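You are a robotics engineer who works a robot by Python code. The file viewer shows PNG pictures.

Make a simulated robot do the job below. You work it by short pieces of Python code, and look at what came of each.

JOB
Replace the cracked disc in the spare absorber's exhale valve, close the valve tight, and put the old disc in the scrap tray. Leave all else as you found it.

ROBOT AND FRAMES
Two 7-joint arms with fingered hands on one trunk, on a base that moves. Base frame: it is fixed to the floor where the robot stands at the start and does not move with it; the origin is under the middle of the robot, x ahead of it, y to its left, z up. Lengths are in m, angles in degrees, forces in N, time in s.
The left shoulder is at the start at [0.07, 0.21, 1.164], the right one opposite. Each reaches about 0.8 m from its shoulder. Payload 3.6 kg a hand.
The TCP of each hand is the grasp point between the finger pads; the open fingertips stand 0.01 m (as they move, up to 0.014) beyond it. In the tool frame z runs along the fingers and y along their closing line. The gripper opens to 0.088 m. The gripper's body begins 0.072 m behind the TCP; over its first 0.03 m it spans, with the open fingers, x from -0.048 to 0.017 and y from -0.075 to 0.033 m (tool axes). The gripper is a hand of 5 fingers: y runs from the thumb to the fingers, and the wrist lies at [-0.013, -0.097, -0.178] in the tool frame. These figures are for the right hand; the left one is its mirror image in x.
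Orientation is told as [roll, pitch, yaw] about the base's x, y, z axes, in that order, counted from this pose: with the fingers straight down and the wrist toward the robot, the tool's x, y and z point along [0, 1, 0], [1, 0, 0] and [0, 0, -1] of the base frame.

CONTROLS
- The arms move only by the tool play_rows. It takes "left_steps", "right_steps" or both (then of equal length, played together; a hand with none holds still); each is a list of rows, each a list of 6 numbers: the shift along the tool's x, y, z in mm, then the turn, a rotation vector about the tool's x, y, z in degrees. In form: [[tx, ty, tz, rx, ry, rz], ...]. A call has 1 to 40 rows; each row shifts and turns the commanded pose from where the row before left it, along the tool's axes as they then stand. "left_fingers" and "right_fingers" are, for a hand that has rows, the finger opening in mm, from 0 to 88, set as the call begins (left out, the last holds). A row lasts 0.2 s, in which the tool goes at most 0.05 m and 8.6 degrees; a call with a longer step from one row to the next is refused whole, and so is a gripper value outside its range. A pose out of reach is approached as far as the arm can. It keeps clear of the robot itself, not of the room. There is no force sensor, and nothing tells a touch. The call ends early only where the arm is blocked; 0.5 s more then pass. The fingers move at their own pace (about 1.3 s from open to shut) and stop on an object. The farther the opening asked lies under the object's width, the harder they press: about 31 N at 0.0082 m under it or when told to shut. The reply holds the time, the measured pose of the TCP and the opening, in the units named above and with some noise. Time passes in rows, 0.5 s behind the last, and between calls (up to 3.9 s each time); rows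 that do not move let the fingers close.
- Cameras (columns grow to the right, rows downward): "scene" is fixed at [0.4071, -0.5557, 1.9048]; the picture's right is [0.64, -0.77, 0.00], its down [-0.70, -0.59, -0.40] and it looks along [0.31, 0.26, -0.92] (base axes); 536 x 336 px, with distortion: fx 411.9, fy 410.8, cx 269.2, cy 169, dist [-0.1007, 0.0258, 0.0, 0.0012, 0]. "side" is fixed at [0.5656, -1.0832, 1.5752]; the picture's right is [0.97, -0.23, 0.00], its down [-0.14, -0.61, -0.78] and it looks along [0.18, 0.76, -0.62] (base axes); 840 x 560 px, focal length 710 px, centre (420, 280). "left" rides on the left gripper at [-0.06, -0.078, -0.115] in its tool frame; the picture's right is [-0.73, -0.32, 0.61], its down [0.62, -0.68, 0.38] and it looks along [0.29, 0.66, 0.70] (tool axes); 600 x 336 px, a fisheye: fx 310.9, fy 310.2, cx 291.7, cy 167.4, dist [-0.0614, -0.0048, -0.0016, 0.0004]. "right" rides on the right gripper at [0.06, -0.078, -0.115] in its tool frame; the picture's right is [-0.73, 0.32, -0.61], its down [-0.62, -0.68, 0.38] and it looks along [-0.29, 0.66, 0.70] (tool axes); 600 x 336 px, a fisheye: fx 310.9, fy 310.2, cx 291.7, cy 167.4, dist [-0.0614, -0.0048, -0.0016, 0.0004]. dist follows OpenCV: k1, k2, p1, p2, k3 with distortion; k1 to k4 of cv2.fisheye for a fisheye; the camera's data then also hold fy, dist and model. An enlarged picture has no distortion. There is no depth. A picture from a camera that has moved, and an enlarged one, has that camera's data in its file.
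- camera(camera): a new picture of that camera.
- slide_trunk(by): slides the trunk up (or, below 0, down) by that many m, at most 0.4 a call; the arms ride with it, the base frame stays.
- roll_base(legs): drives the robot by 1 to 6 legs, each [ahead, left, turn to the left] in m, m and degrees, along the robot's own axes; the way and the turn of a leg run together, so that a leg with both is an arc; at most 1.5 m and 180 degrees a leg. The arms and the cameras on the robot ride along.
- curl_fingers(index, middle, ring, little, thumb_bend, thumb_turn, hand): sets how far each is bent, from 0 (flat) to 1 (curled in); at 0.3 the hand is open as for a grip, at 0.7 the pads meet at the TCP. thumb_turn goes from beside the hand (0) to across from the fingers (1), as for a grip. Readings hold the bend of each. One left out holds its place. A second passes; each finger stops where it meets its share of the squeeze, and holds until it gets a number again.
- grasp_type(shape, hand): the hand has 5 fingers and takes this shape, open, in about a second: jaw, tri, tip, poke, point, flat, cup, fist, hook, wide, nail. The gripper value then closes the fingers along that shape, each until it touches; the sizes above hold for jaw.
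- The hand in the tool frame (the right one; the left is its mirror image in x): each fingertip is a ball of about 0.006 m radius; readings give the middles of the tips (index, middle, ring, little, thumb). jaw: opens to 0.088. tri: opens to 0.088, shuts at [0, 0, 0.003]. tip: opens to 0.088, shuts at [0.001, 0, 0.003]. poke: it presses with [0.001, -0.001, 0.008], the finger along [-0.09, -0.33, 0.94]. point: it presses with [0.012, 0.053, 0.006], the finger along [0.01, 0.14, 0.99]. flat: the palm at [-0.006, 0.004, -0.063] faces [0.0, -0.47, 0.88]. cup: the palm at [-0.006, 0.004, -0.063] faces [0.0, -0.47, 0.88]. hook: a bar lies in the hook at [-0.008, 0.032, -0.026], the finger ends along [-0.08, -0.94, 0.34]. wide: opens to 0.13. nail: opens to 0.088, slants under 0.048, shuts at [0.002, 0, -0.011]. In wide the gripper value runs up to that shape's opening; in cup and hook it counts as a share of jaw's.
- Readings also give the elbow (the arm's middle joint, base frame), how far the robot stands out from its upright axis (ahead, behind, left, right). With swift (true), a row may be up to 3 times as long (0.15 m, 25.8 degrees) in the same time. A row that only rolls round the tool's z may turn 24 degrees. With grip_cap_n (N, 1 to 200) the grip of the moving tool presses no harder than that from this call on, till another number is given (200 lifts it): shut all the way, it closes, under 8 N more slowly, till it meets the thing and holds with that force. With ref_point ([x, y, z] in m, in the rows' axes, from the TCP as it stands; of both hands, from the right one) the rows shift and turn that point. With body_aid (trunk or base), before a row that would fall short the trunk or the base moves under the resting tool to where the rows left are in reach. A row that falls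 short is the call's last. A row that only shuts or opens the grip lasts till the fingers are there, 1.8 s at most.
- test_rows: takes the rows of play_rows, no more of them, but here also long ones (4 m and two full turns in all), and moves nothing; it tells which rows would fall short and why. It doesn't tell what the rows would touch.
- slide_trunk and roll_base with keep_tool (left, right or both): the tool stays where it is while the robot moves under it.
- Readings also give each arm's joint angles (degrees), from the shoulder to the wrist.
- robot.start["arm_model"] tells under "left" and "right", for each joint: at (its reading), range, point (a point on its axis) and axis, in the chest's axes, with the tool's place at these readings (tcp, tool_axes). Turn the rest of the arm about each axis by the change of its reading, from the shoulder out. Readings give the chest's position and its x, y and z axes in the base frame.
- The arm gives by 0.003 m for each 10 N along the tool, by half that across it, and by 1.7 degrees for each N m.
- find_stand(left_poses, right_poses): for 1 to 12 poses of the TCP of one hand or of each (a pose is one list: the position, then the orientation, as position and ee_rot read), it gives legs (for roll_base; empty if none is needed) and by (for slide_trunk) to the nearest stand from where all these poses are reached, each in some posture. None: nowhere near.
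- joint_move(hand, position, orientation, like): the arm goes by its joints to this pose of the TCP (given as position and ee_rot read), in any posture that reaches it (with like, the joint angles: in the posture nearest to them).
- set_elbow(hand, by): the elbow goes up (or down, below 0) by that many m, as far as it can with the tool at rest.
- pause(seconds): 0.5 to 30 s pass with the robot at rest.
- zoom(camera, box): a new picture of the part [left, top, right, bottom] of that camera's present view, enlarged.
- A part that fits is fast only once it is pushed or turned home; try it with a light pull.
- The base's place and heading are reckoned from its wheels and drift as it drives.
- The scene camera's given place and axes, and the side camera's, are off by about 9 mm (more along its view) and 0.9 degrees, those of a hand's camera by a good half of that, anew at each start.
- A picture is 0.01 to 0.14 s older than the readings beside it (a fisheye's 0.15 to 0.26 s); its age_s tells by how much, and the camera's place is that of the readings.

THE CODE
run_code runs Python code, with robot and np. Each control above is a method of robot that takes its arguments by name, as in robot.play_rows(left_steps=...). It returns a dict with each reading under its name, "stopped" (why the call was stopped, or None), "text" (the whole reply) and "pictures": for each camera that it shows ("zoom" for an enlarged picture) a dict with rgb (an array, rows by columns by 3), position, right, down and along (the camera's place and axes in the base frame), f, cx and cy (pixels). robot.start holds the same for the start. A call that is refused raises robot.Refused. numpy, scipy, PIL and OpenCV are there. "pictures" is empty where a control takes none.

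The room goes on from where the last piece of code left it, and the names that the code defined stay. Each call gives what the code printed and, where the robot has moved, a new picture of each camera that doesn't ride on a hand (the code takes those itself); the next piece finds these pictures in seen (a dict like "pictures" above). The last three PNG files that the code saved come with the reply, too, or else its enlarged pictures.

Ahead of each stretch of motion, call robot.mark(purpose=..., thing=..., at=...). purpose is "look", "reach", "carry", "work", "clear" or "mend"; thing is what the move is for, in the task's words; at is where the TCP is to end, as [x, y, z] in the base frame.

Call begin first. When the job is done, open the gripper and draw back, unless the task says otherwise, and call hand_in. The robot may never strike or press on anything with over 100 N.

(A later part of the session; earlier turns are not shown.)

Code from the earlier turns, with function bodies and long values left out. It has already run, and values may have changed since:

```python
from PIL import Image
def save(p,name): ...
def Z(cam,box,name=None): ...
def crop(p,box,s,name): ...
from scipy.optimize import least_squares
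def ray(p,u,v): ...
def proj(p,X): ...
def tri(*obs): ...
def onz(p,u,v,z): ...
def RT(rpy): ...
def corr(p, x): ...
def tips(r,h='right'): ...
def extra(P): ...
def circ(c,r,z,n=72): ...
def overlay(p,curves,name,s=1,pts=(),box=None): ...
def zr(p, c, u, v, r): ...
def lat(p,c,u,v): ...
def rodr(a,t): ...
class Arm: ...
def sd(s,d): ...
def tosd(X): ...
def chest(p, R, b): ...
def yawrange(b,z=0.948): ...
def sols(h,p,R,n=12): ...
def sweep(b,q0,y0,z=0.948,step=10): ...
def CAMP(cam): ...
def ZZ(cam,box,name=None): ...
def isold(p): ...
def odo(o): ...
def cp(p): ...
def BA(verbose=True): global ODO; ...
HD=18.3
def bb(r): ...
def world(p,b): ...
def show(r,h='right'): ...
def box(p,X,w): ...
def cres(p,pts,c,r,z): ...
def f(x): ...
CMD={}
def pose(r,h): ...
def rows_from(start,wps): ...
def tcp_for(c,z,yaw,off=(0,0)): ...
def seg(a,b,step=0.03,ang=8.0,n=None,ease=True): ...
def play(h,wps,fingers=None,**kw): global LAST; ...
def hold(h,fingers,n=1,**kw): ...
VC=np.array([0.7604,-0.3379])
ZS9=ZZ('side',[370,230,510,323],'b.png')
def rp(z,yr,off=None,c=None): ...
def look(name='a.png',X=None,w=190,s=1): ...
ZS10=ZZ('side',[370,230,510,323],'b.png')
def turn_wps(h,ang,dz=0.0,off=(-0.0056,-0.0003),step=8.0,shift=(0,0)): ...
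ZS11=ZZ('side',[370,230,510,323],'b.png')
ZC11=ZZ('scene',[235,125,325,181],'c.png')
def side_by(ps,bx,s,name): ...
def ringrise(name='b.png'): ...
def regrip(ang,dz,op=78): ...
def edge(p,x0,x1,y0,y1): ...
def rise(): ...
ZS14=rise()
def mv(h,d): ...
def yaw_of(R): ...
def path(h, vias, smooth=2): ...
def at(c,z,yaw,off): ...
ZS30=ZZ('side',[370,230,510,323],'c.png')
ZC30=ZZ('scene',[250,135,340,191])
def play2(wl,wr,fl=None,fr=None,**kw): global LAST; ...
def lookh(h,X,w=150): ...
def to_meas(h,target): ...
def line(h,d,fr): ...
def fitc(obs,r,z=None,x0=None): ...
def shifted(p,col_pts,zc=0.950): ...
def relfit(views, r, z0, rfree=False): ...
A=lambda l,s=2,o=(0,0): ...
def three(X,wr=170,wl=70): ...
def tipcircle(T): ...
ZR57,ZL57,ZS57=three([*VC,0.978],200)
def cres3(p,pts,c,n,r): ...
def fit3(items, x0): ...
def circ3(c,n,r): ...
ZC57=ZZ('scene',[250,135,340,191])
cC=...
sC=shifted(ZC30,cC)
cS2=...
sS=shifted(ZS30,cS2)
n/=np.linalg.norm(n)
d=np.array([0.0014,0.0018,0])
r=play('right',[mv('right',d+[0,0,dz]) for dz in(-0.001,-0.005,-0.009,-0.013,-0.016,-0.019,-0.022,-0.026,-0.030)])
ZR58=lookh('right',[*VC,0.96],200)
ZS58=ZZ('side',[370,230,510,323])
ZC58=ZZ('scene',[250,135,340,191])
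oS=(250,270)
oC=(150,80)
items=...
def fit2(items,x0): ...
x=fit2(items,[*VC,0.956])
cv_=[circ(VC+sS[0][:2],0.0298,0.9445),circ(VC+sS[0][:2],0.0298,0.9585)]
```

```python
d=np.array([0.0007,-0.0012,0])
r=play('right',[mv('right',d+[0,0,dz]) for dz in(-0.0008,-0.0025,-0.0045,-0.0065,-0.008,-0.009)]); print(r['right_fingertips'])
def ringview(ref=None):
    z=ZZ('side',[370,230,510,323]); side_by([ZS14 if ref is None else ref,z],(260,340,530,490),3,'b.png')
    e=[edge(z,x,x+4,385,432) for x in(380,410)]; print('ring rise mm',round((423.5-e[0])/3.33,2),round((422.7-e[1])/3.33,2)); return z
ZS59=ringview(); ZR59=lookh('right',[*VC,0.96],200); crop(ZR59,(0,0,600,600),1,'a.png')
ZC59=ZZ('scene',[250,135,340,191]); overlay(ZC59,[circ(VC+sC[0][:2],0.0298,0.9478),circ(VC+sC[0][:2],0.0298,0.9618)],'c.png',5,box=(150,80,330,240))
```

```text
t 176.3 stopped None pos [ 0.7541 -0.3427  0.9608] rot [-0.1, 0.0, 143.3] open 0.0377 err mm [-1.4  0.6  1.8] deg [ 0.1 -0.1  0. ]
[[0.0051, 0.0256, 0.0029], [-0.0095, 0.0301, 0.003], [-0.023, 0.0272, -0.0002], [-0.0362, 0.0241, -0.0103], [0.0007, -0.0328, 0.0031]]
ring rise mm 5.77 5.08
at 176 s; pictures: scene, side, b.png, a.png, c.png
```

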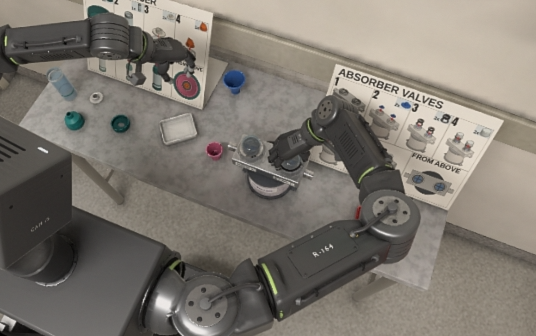

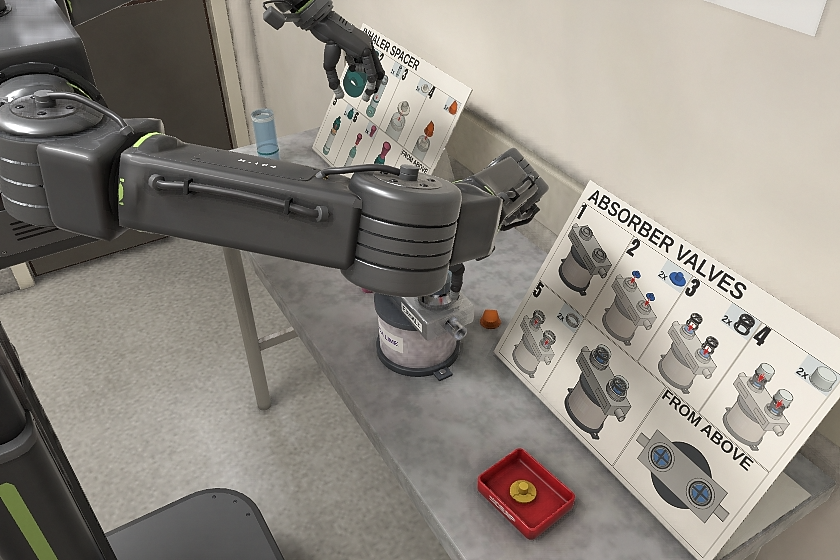

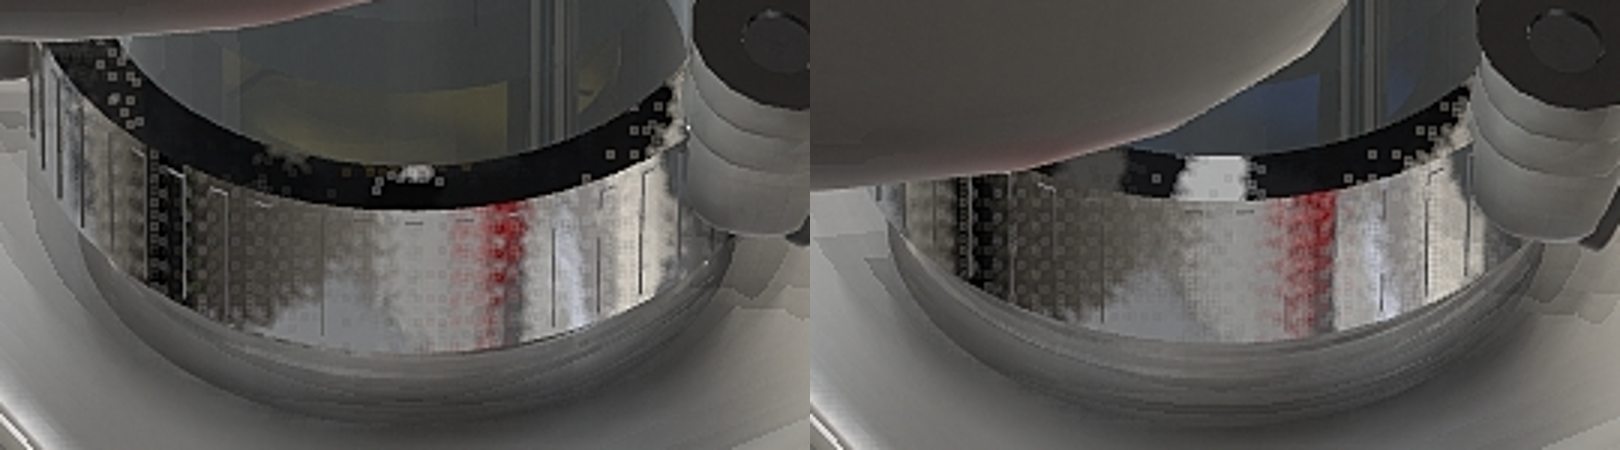

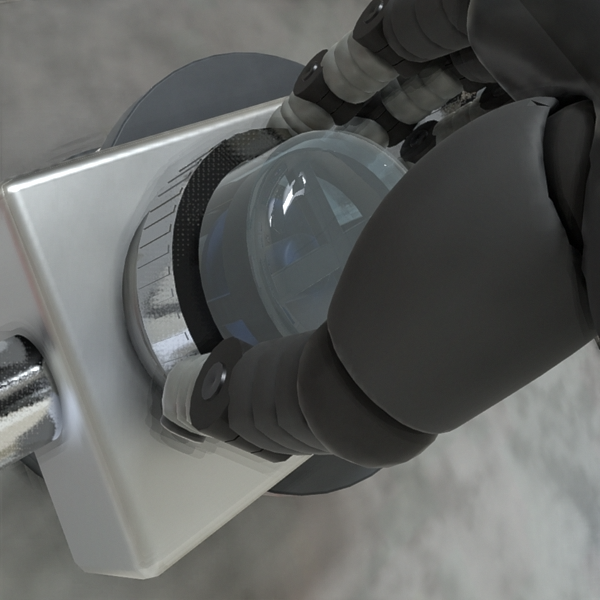

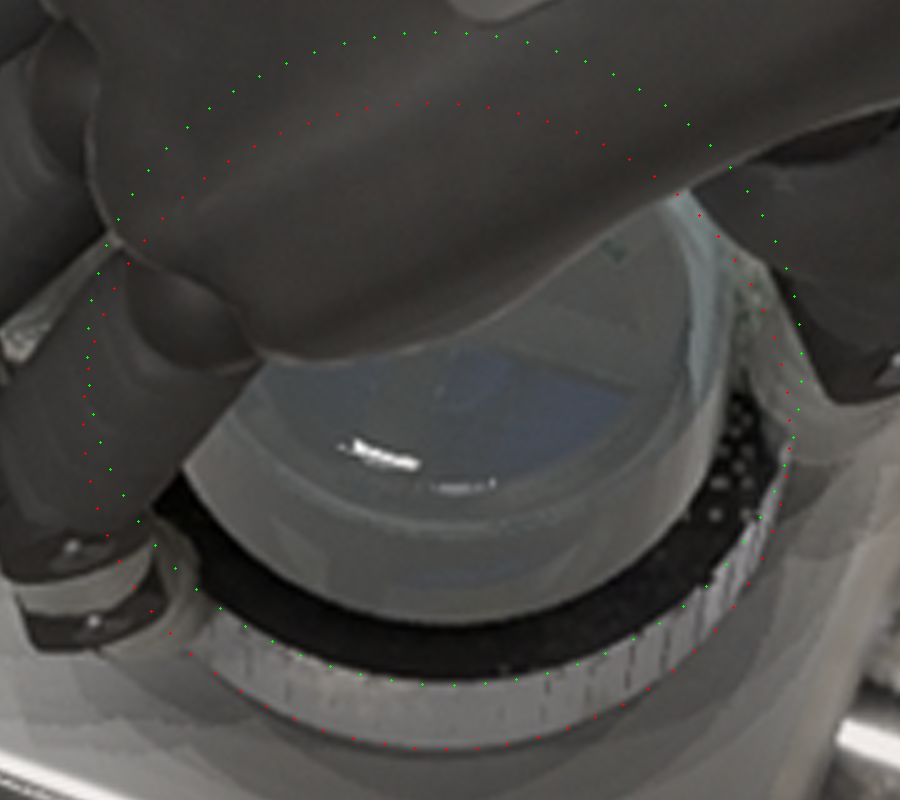

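```python
robot.mark(purpose='work',thing='screw exhale valve ring tight',at=[0.764,-0.333,0.957])
start=CMD['right']; CMD['right']=mv('right',[0,0,-0.0018]); first=[CMD['right']]
w=turn_wps('right',-180,-0.001,off=(-0.008,-0.0022),shift=(-0.0018,0)); CMD['right']=start
r=play('right',first+w); print(r['right_fingertips'],r['right_bend'])
def ringview2(ref):
    z=ZZ('side',[370,230,510,323]); side_by([ref,z],(260,340,530,490),3,'b.png')
    e=[edge(z,x,x+4,395,432) for x in(372,380,400)]; print('ring rise mm',[round((a-b)/3.33,2) for a,b in zip((422.4,423.5,423.5),e)]); return z
ZS60=ringview2(ZS10); ZR60=lookh('right',[*VC,0.96],200); crop(ZR60,(0,0,600,600),1,'a.png'); ZL60=lookh('left',[*VC,0.96],70); crop(ZL60,(0,0,600,600),1,'c.png')
```

```text
t 181.8 stopped None pos [ 0.7671 -0.3314  0.9596] rot [0.3, -0.1, -36.6] open 0.0377 err mm [0.3 1.7 3.4] deg [ 0.2 -0.3  0.1]
[[0.0051, 0.0256, 0.0029], [-0.0088, 0.0301, 0.0035], [-0.023, 0.0272, -0.0002], [-0.0362, 0.0241, -0.0103], [0.0, -0.0324, 0.0032]] [0.51, 0.48, 0.51, 0.56, 0.55, 1.0]
ring rise mm [np.float64(4.2), np.float64(4.17), np.float64(4.17)]
at 182 s; pictures: scene, side, b.png, a.png, c.png
```

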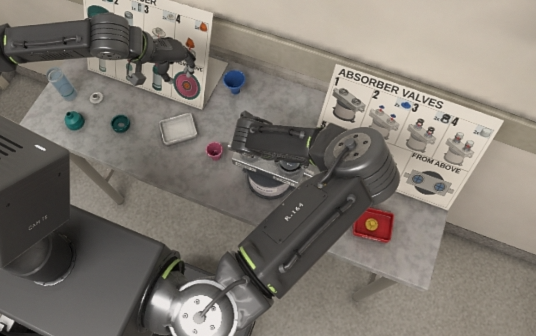

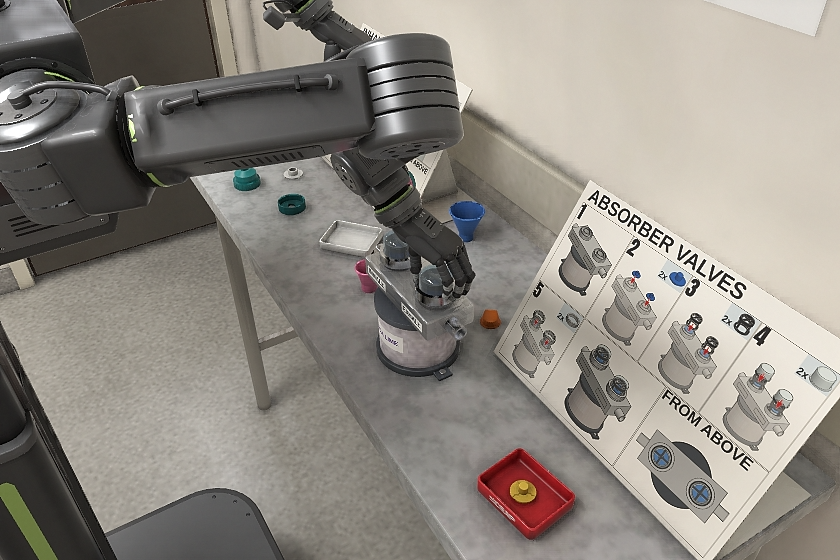

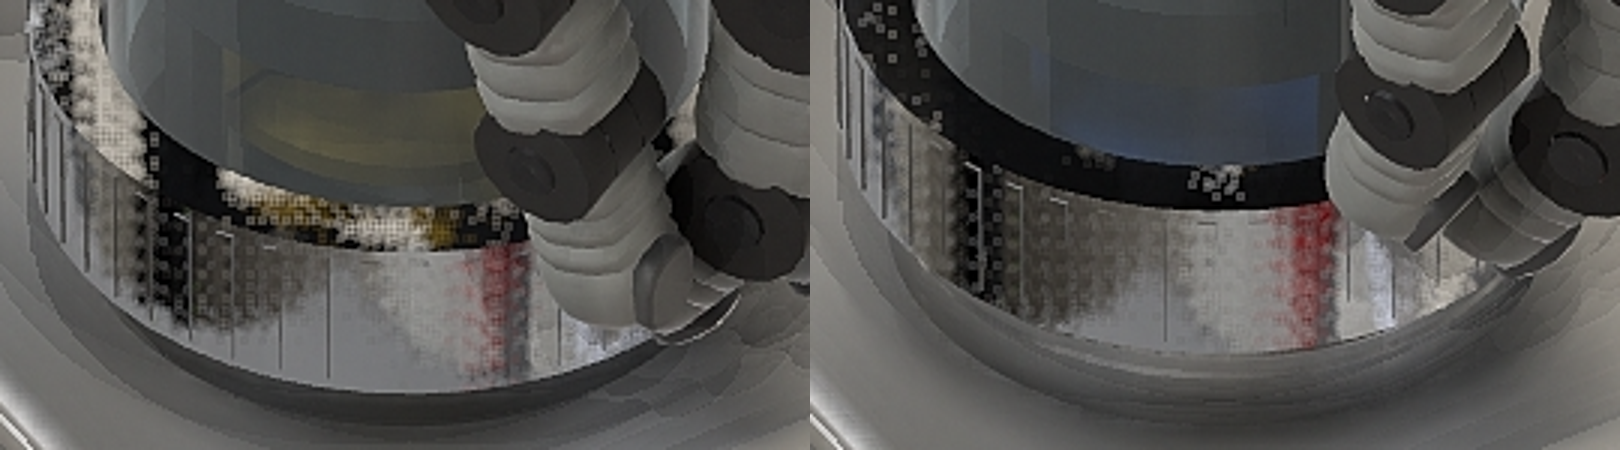

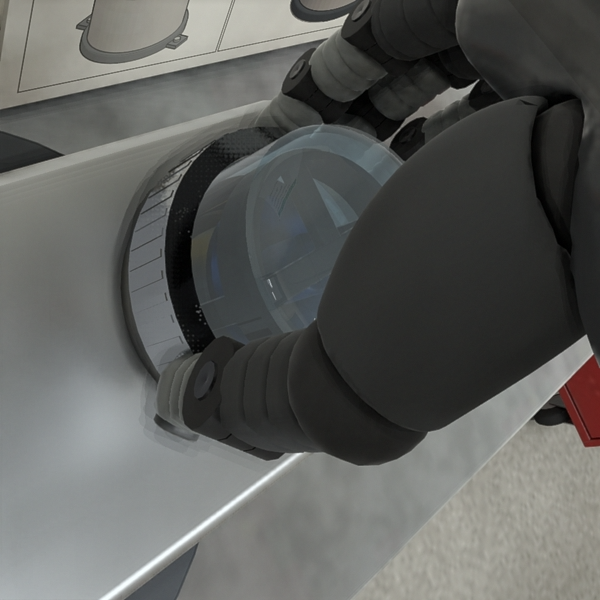

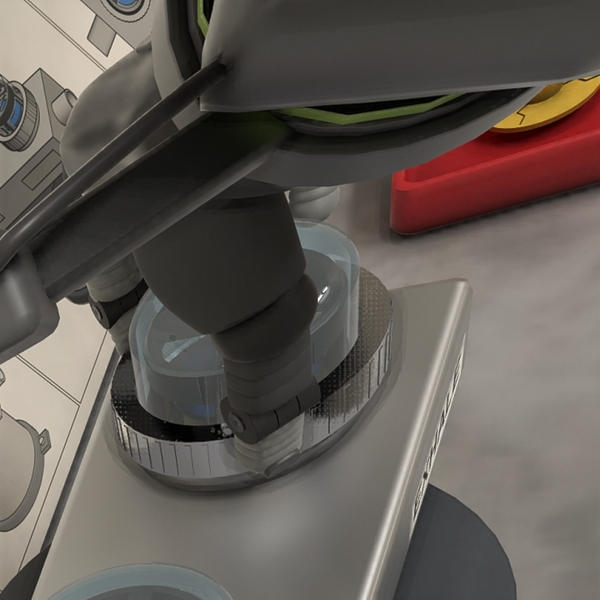

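```python
OG=np.array([-0.0065,-0.0005,0])
def axis_cmd(yr): t=(yr+55)/180; return np.array([0.7602,-0.3383])*(1-t)+np.array([0.7620,-0.3380])*t
def stroke(y1,z1,step=8.5):
    p,R=CMD['right']; y0=(yaw_of(R)-HD+100)%360-100
    def nom(yr,z): Rr=RT([0,0,HD+yr]); return np.r_[axis_cmd(yr),z]-Rr@OG,Rr
    e0=p-nom(y0,p[2])[0]; n=int(np.ceil(abs(y1-y0)/step))+1; w=np.ones(n); w[0]=w[-1]=0.5; out=[]
    for t in np.cumsum(w)/w.sum():
        q,Rr=nom(y0+(y1-y0)*t,p[2]+(z1-p[2])*t); out.append((q+e0*max(0,1-3*t),Rr))
    return out
def back(y,z):
    play('right',[CMD['right']]*2+stroke(y,z),78); r=hold('right',0,3); print(r['right_fingertips']); return r
back(125,0.957)
r=play('right',stroke(-55,0.9555)); print(r['right_fingertips'])
ZS61=ringview2(ZS10); ZR61=lookh('right',[*VC,0.96],200); crop(ZR61,(0,0,600,600),1,'a.png')
```

```text
t 188.5 stopped None pos [ 0.7555 -0.3419  0.96  ] rot [0.1, 0.0, 143.1] open 0.0776 err mm [-2.2  1.   3. ] deg [-0.1  0.1 -0.2]
t 190.7 stopped None pos [ 0.7559 -0.3422  0.9598] rot [0.1, 0.0, 143.3] open 0.0391 err mm [-1.8  0.7  2.8] deg [-0.1  0.1  0. ]
[[0.005, 0.0279, 0.0025], [-0.0099, 0.0305, 0.0034], [-0.0239, 0.0272, 0.0005], [-0.0356, 0.025, -0.011], [0.0005, -0.0306, 0.0031]]
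t 195.8 stopped None pos [ 0.765  -0.331   0.9582] rot [0.5, -0.1, -36.6] open 0.0384 err mm [0.5 2.4 2.7] deg [ 0.3 -0.4  0.1]
[[0.0062, 0.0281, 0.0031], [-0.0099, 0.0305, 0.0034], [-0.0224, 0.0275, 0.001], [-0.0356, 0.025, -0.011], [-0.0002, -0.0318, 0.0026]]
ring rise mm [np.float64(3.18), np.float64(3.33), np.float64(3.0)]
at 196 s; pictures: scene, side, b.png, a.png
```

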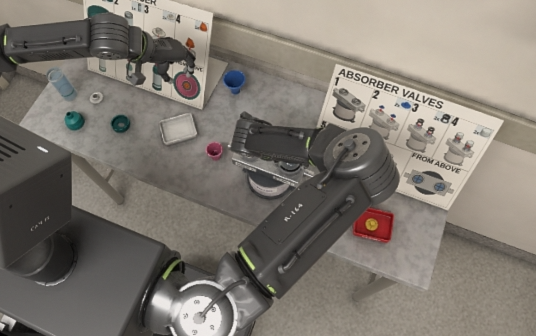

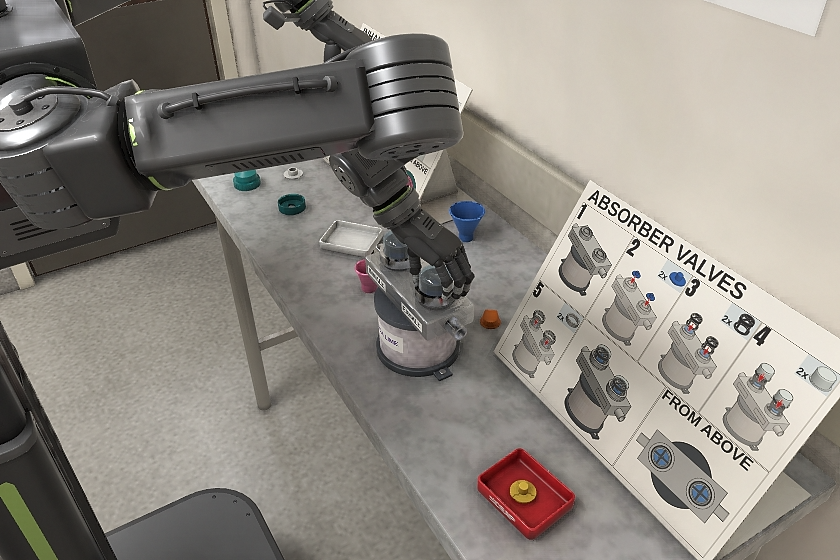

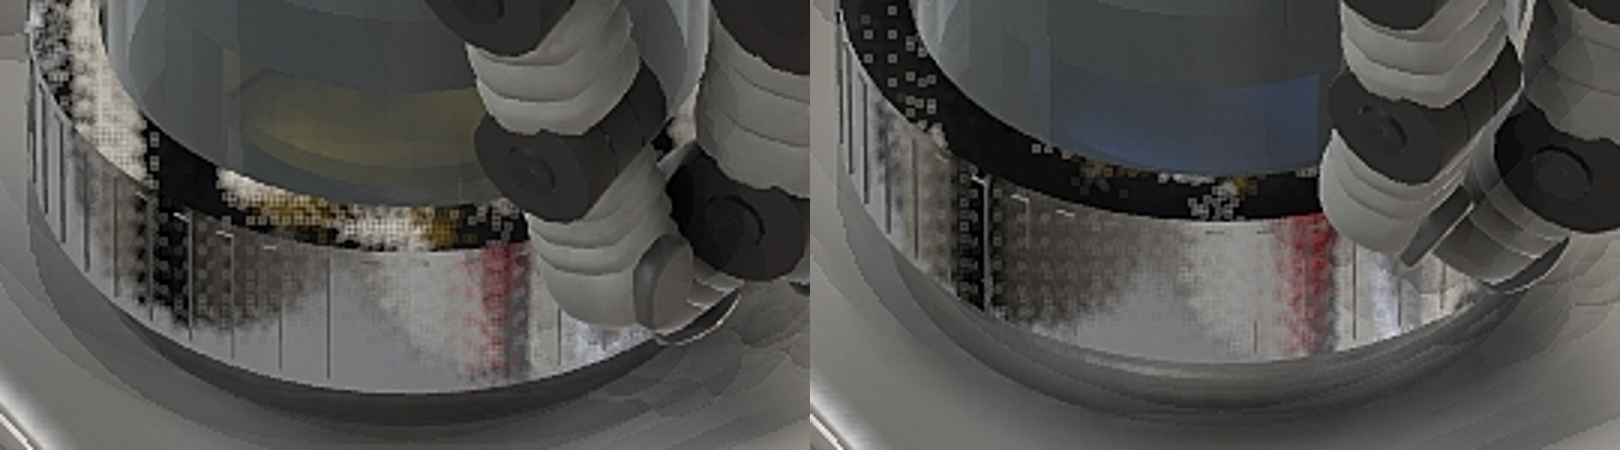

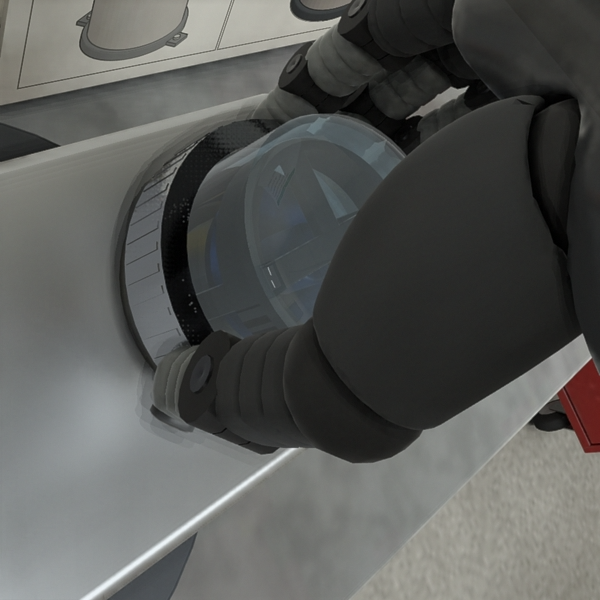

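```python
r=back(125,0.9538)
r=play('right',stroke(-55,0.9528)); ZS62=ringview2(ZS10)
zc=0.9528+(0.9555-r['right_position'][2])*0.5
r=back(125,float(np.clip(zc,0.951,0.955)))
r=play('right',stroke(-55,CMD['right'][0][2]-0.001)); print(r['right_fingertips'])
ZS63=ringview2(ZS10); ZR63=lookh('right',[*VC,0.96],200); crop(ZR63,(0,0,600,600),1,'a.png')
```

```text
t 202.4 stopped None pos [ 0.7575 -0.3422  0.9531] rot [0.2, 0.0, 143.0] open 0.0791 err mm [-0.2  0.7 -0.7] deg [-0.2  0.1 -0.3]
t 204.6 stopped None pos [ 0.7574 -0.3422  0.9536] rot [0.1, 0.1, 143.0] open 0.0395 err mm [-0.3  0.7 -0.2] deg [-0.1 -0.  -0.3]
[[0.0046, 0.0288, 0.0034], [-0.0098, 0.0305, 0.0032], [-0.0228, 0.0267, 0.0006], [-0.0361, 0.0318, -0.0104], [0.001, -0.0312, 0.0035]]
t 209.7 stopped None pos [ 0.7651 -0.3326  0.9529] rot [0.3, 0.1, -36.6] open 0.0391 err mm [0.6 0.8 0.1] deg [ 0.3 -0.1  0.1]
ring rise mm [np.float64(2.01), np.float64(2.16), np.float64(6.61)]
t 216.8 stopped None pos [ 0.7556 -0.3428  0.9565] rot [0.0, 0.0, 143.2] open 0.0782 err mm [-2.1  0.1  2.4] deg [ 0.   0.  -0.1]
t 218.7 stopped None pos [ 0.7583 -0.3439  0.9555] rot [-0.1, 0.0, 143.2] open 0.0483 err mm [ 0.6 -1.   1.4] deg [ 0.1 -0.1 -0.1]
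[[0.0049, 0.0315, 0.0057], [-0.0105, 0.0344, 0.0031], [-0.0243, 0.0319, -0.0003], [-0.0355, 0.0301, -0.0087], [0.0014, -0.0279, 0.0029]]
t 223.9 stopped None pos [ 0.7627 -0.3293  0.9535] rot [0.0, 0.0, -36.6] open 0.0472 err mm [-1.8  4.1  0.4] deg [0.  0.  0.1]
[[0.0049, 0.0315, 0.0057], [-0.0087, 0.0339, 0.0036], [-0.0235, 0.0312, 0.0002], [-0.0355, 0.0323, -0.0094], [0.0003, -0.0278, 0.0032]]
ring rise mm [np.float64(1.11), np.float64(5.68), np.float64(0.99)]
at 224 s; pictures: scene, side, b.png, a.png
```

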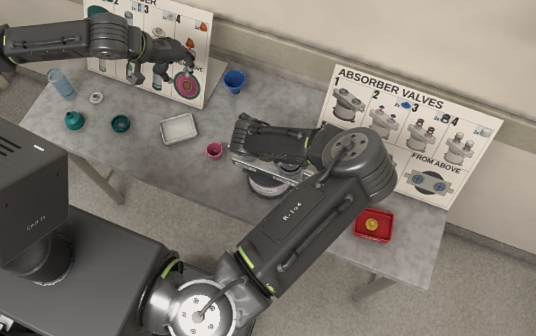

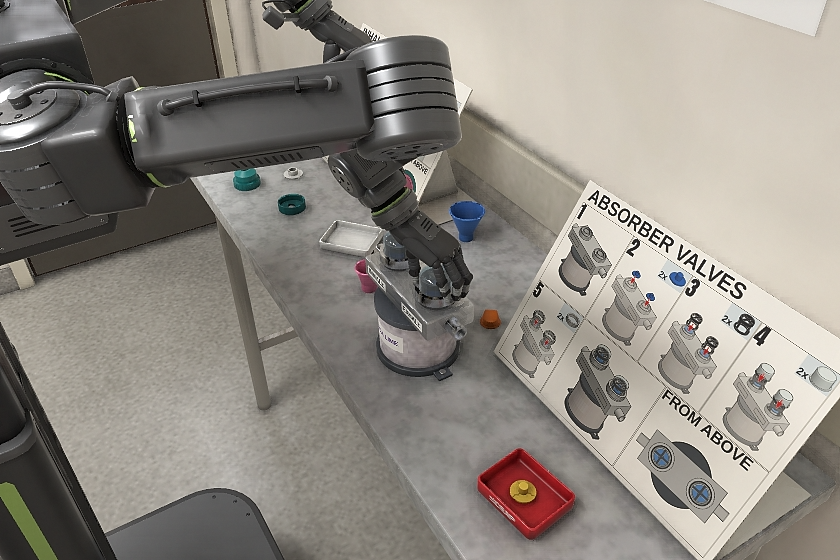

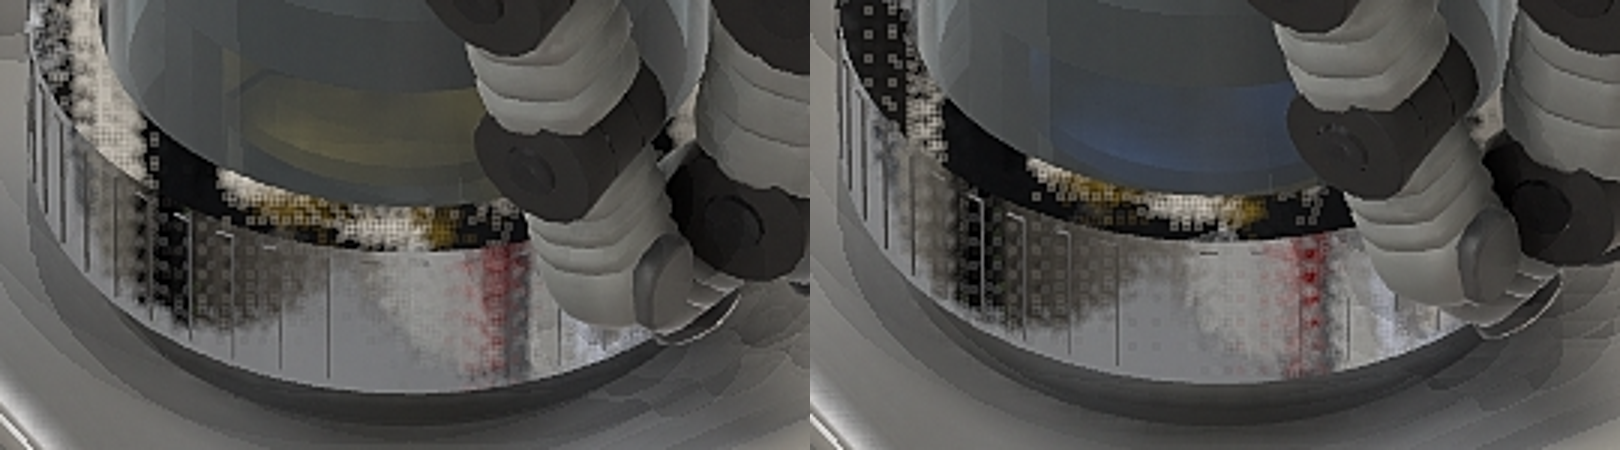

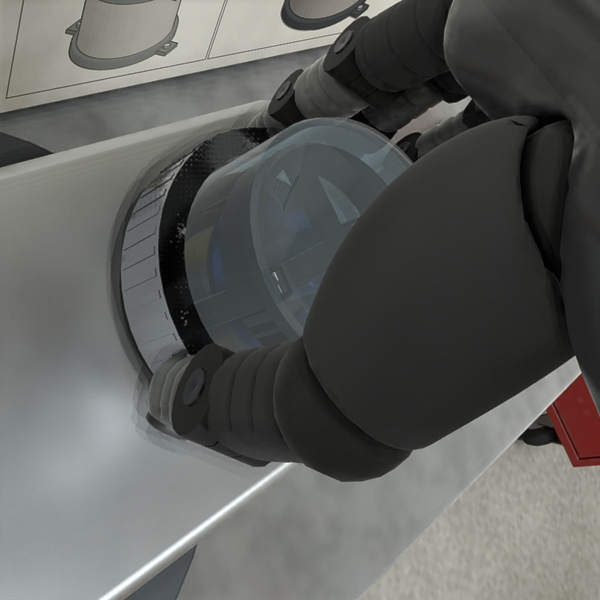

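```python
w=stroke(135,0.9532); print(robot.test_rows(right_steps=rows_from(CMD['right'],w))['text'][:30])
play('right',[CMD['right']]*2+w,78); r=hold('right',0,4); print(r['right_fingertips'])
r=play('right',stroke(-40,0.9522)); print(r['right_fingertips'],r['right_joint angles'])
ZS64=ringview2(ZS10); ZR64=lookh('right',[*VC,0.96],200); crop(ZR64,(0,0,600,600),1,'a.png')
print(robot.test_rows(right_steps=rows_from(CMD['right'],stroke(-85,0.952)))['text'][:300])
```

```text
every row is in reach
right fi
t 230.6 stopped None pos [ 0.7574 -0.3432  0.9563] rot [0.1, -0.2, 153.0] open 0.0781 err mm [-1.3  0.4  3.1] deg [ 0.   0.2 -0.3]
t 232.6 stopped None pos [ 0.7586 -0.3438  0.9567] rot [0.0, -0.2, 153.1] open 0.0412 err mm [-0.1 -0.2  3.5] deg [ 0.1  0.2 -0.2]
[[0.0053, 0.0301, 0.0029], [-0.0089, 0.0335, 0.0034], [-0.0231, 0.0289, -0.0003], [-0.037, 0.0272, -0.0102], [0.0004, -0.0303, 0.0031]]
t 237.6 stopped None pos [ 0.7631 -0.3291  0.9565] rot [0.1, -0.1, -21.7] open 0.039 err mm [-0.1  3.3  4.3] deg [ 0.1 -0.1  0. ]
[[0.0058, 0.0292, 0.0021], [-0.0089, 0.0335, 0.0034], [-0.0236, 0.03, 0.0001], [-0.037, 0.0272, -0.0102], [-0.0028, -0.0301, 0.003]] [97.7, 37.9, -127.4, 117.8, 47.5, -81.0, 132.6]
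ring rise mm [np.float64(1.26), np.float64(0.39), np.float64(0.0)]
every row is in reach
right fingertips at the last pose, as now bent (base frame): [[0.783, -0.36, 0.953], [0.771, -0.37, 0.953], [0.757, -0.373, 0.956], [0.743, -0.375, 0.966], [0.751, -0.31, 0.953]]
at 238 s; pictures: scene, side, b.png, a.png
```

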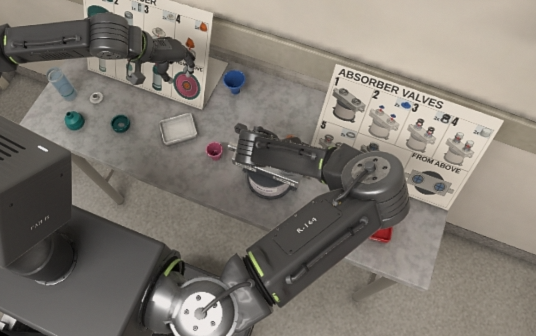

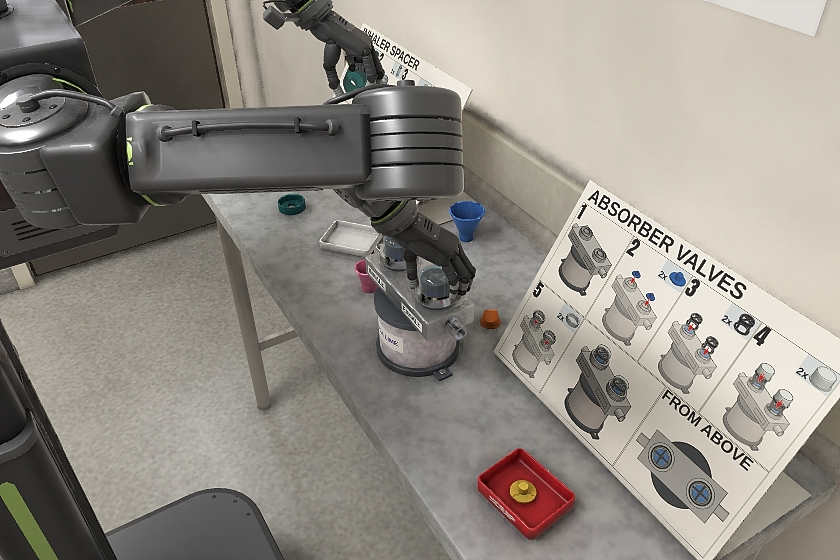

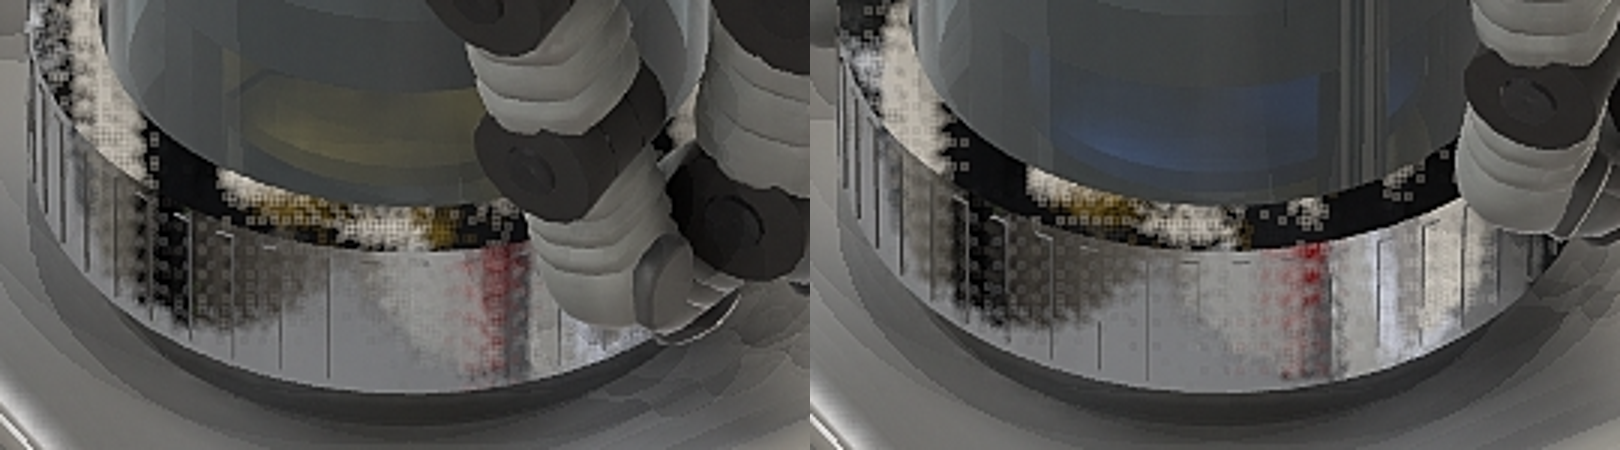

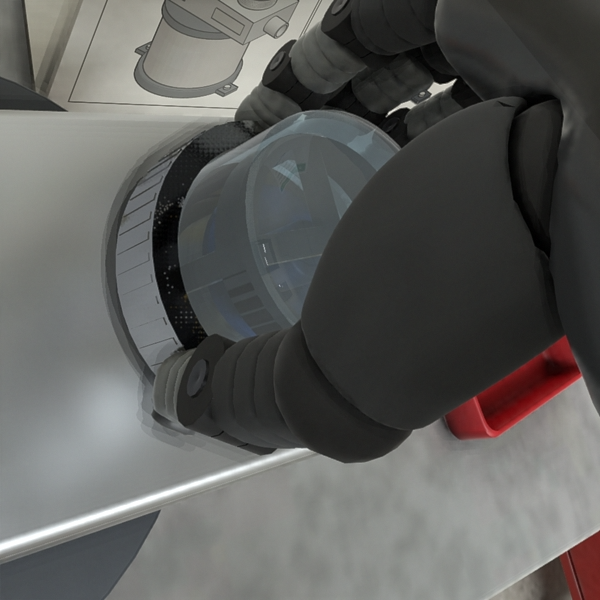

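```python
def knurl(ps,name='b.png'):
    ims=[np.array(Image.fromarray(p['rgb']).crop((290,395,480,480)).resize((1140,510),Image.BICUBIC))[90:] for p in ps]; Image.fromarray(np.concatenate(ims,0)).save(name)
r=play('right',stroke(-58,0.952,step=5)); print(r['right_fingertips'],r['right_joint angles'])
ZS65=ZZ('side',[370,230,510,323]); knurl([ZS9,ZS64,ZS65]); ZR65=lookh('right',[*VC,0.96],200); side_by([ZR64,ZR65],(80,100,280,420),3,'a.png')
```

```text
t 239.2 stopped None pos [ 0.7661 -0.3306  0.9559] rot [0.1, -0.3, -39.2] open 0.0382 err mm [1.4 3.  3.9] deg [-0.1 -0.3  0.5]
[[0.0071, 0.0278, 0.0032], [-0.0077, 0.0326, 0.0033], [-0.0216, 0.0314, -0.0003], [-0.037, 0.0272, -0.0102], [-0.0036, -0.0307, 0.0021]] [102.7, 28.6, -134.0, 111.9, 62.0, -81.0, 148.4]
at 239 s; pictures: scene, side, b.png, a.png
```

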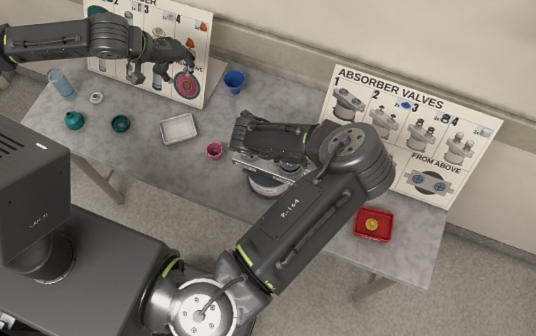

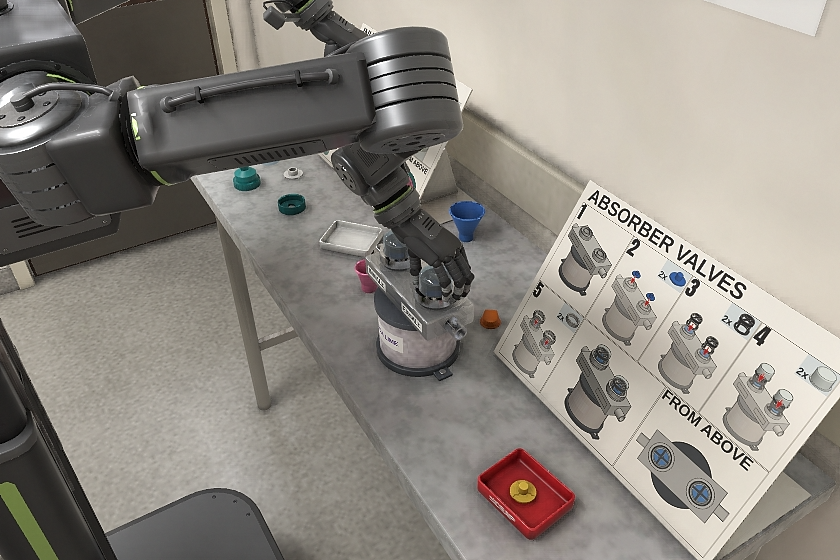

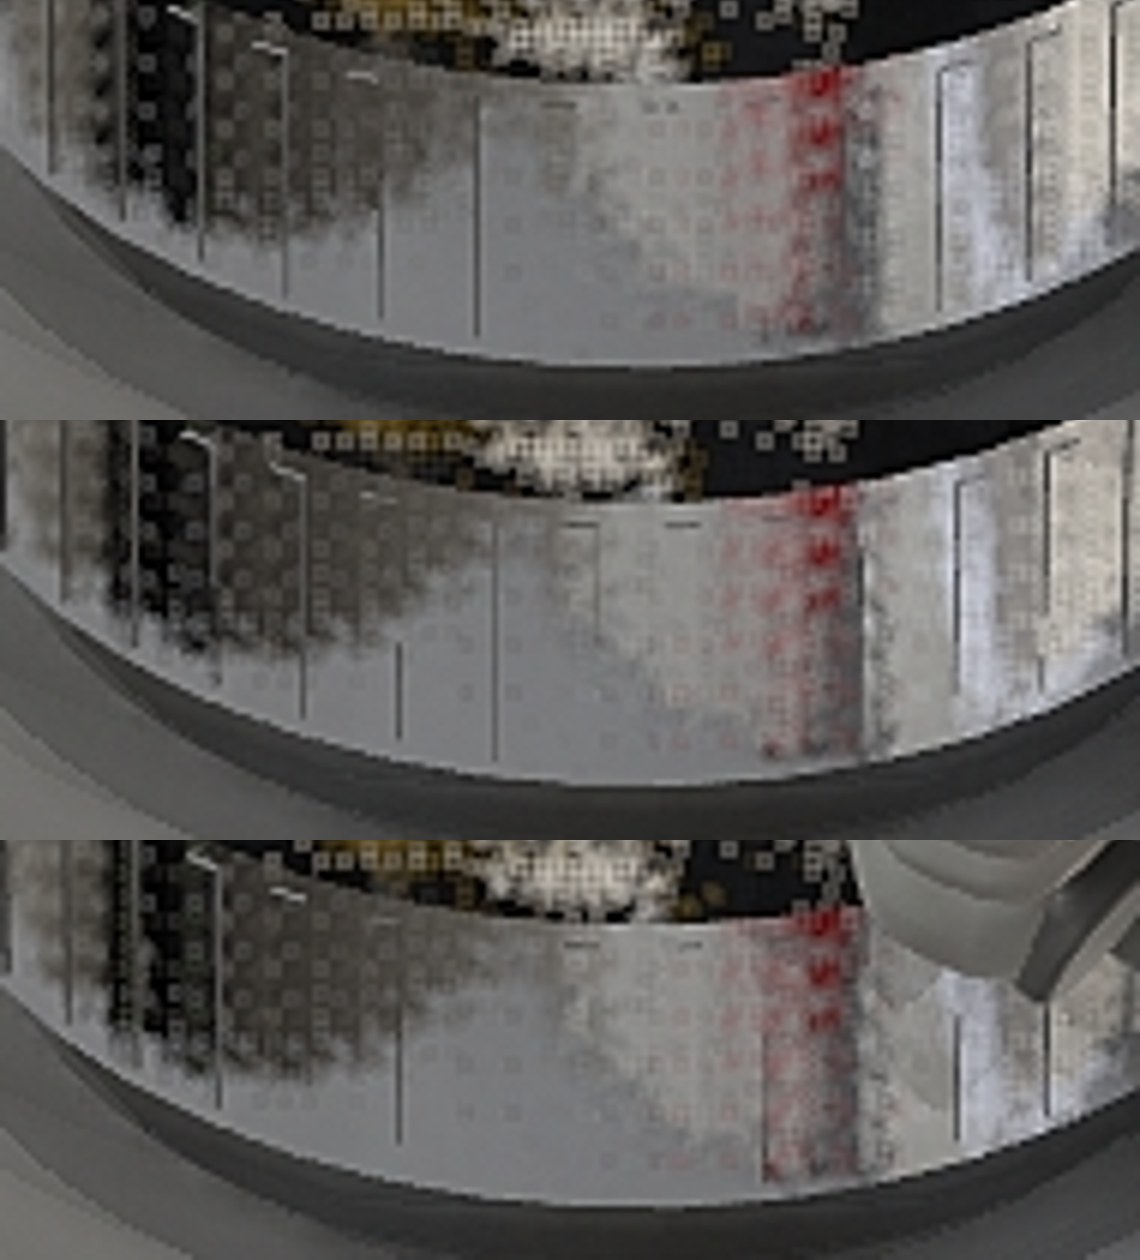

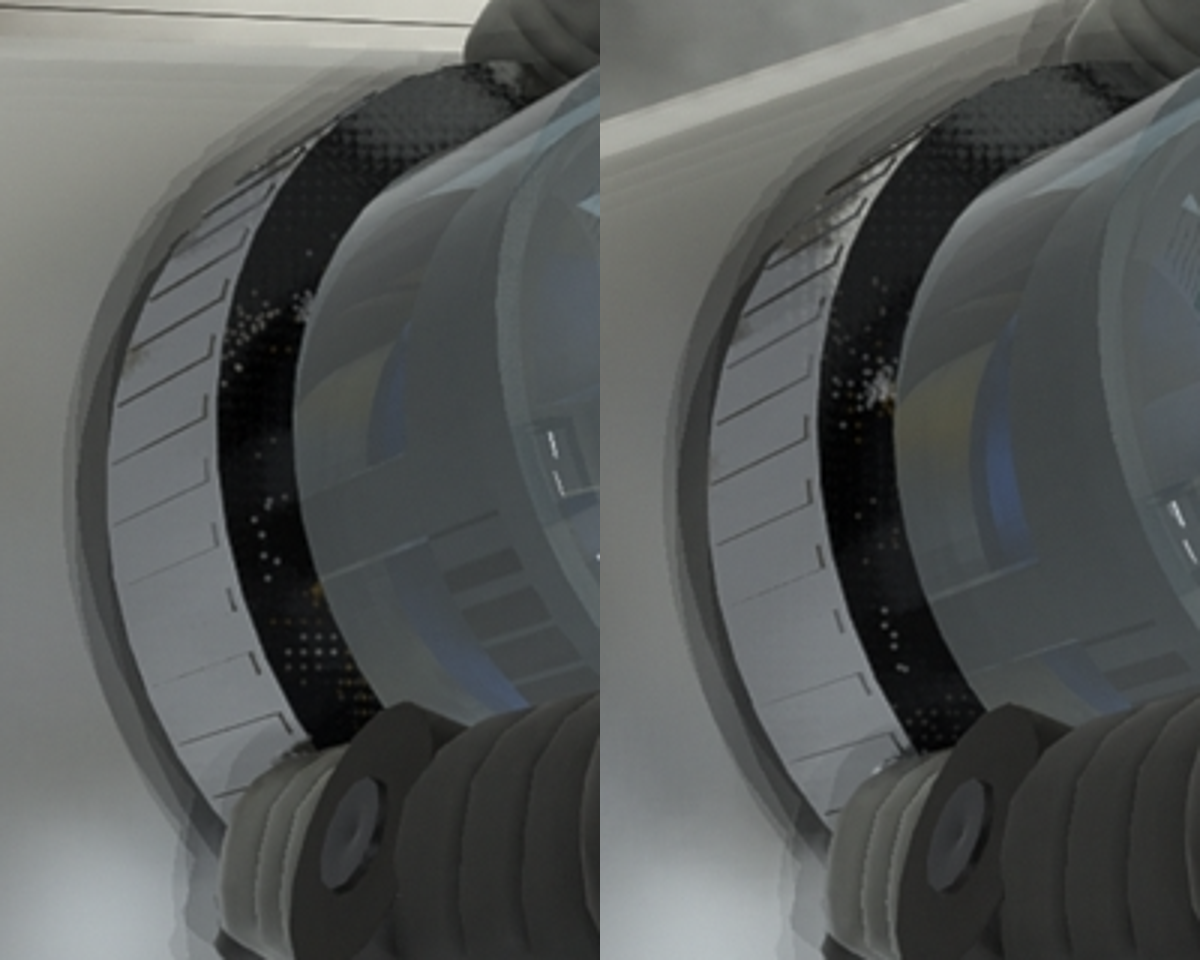

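```python
r=play('right',stroke(-69,0.9518,step=4)); print(r['right_fingertips'],r['right_joint angles'])
ZS66=ZZ('side',[370,230,510,323]); knurl([ZS64,ZS65,ZS66]); ZR66=lookh('right',[*VC,0.96],200); side_by([ZR65,ZR66],(80,100,280,420),3,'a.png')
```

```text
t 240.6 stopped None pos [ 0.7676 -0.3296  0.9562] rot [0.4, -0.3, -49.0] open 0.0373 err mm [2.2 5.  4.4] deg [ 0.  -0.5  1.7]
[[0.0088, 0.0265, 0.0034], [-0.0077, 0.0326, 0.0033], [-0.0228, 0.0299, -0.0007], [-0.037, 0.0272, -0.0102], [-0.0037, -0.0313, 0.0023]] [104.9, 23.9, -137.3, 108.1, 70.8, -79.6, 155.3]
at 241 s; pictures: scene, side, b.png, a.png
```

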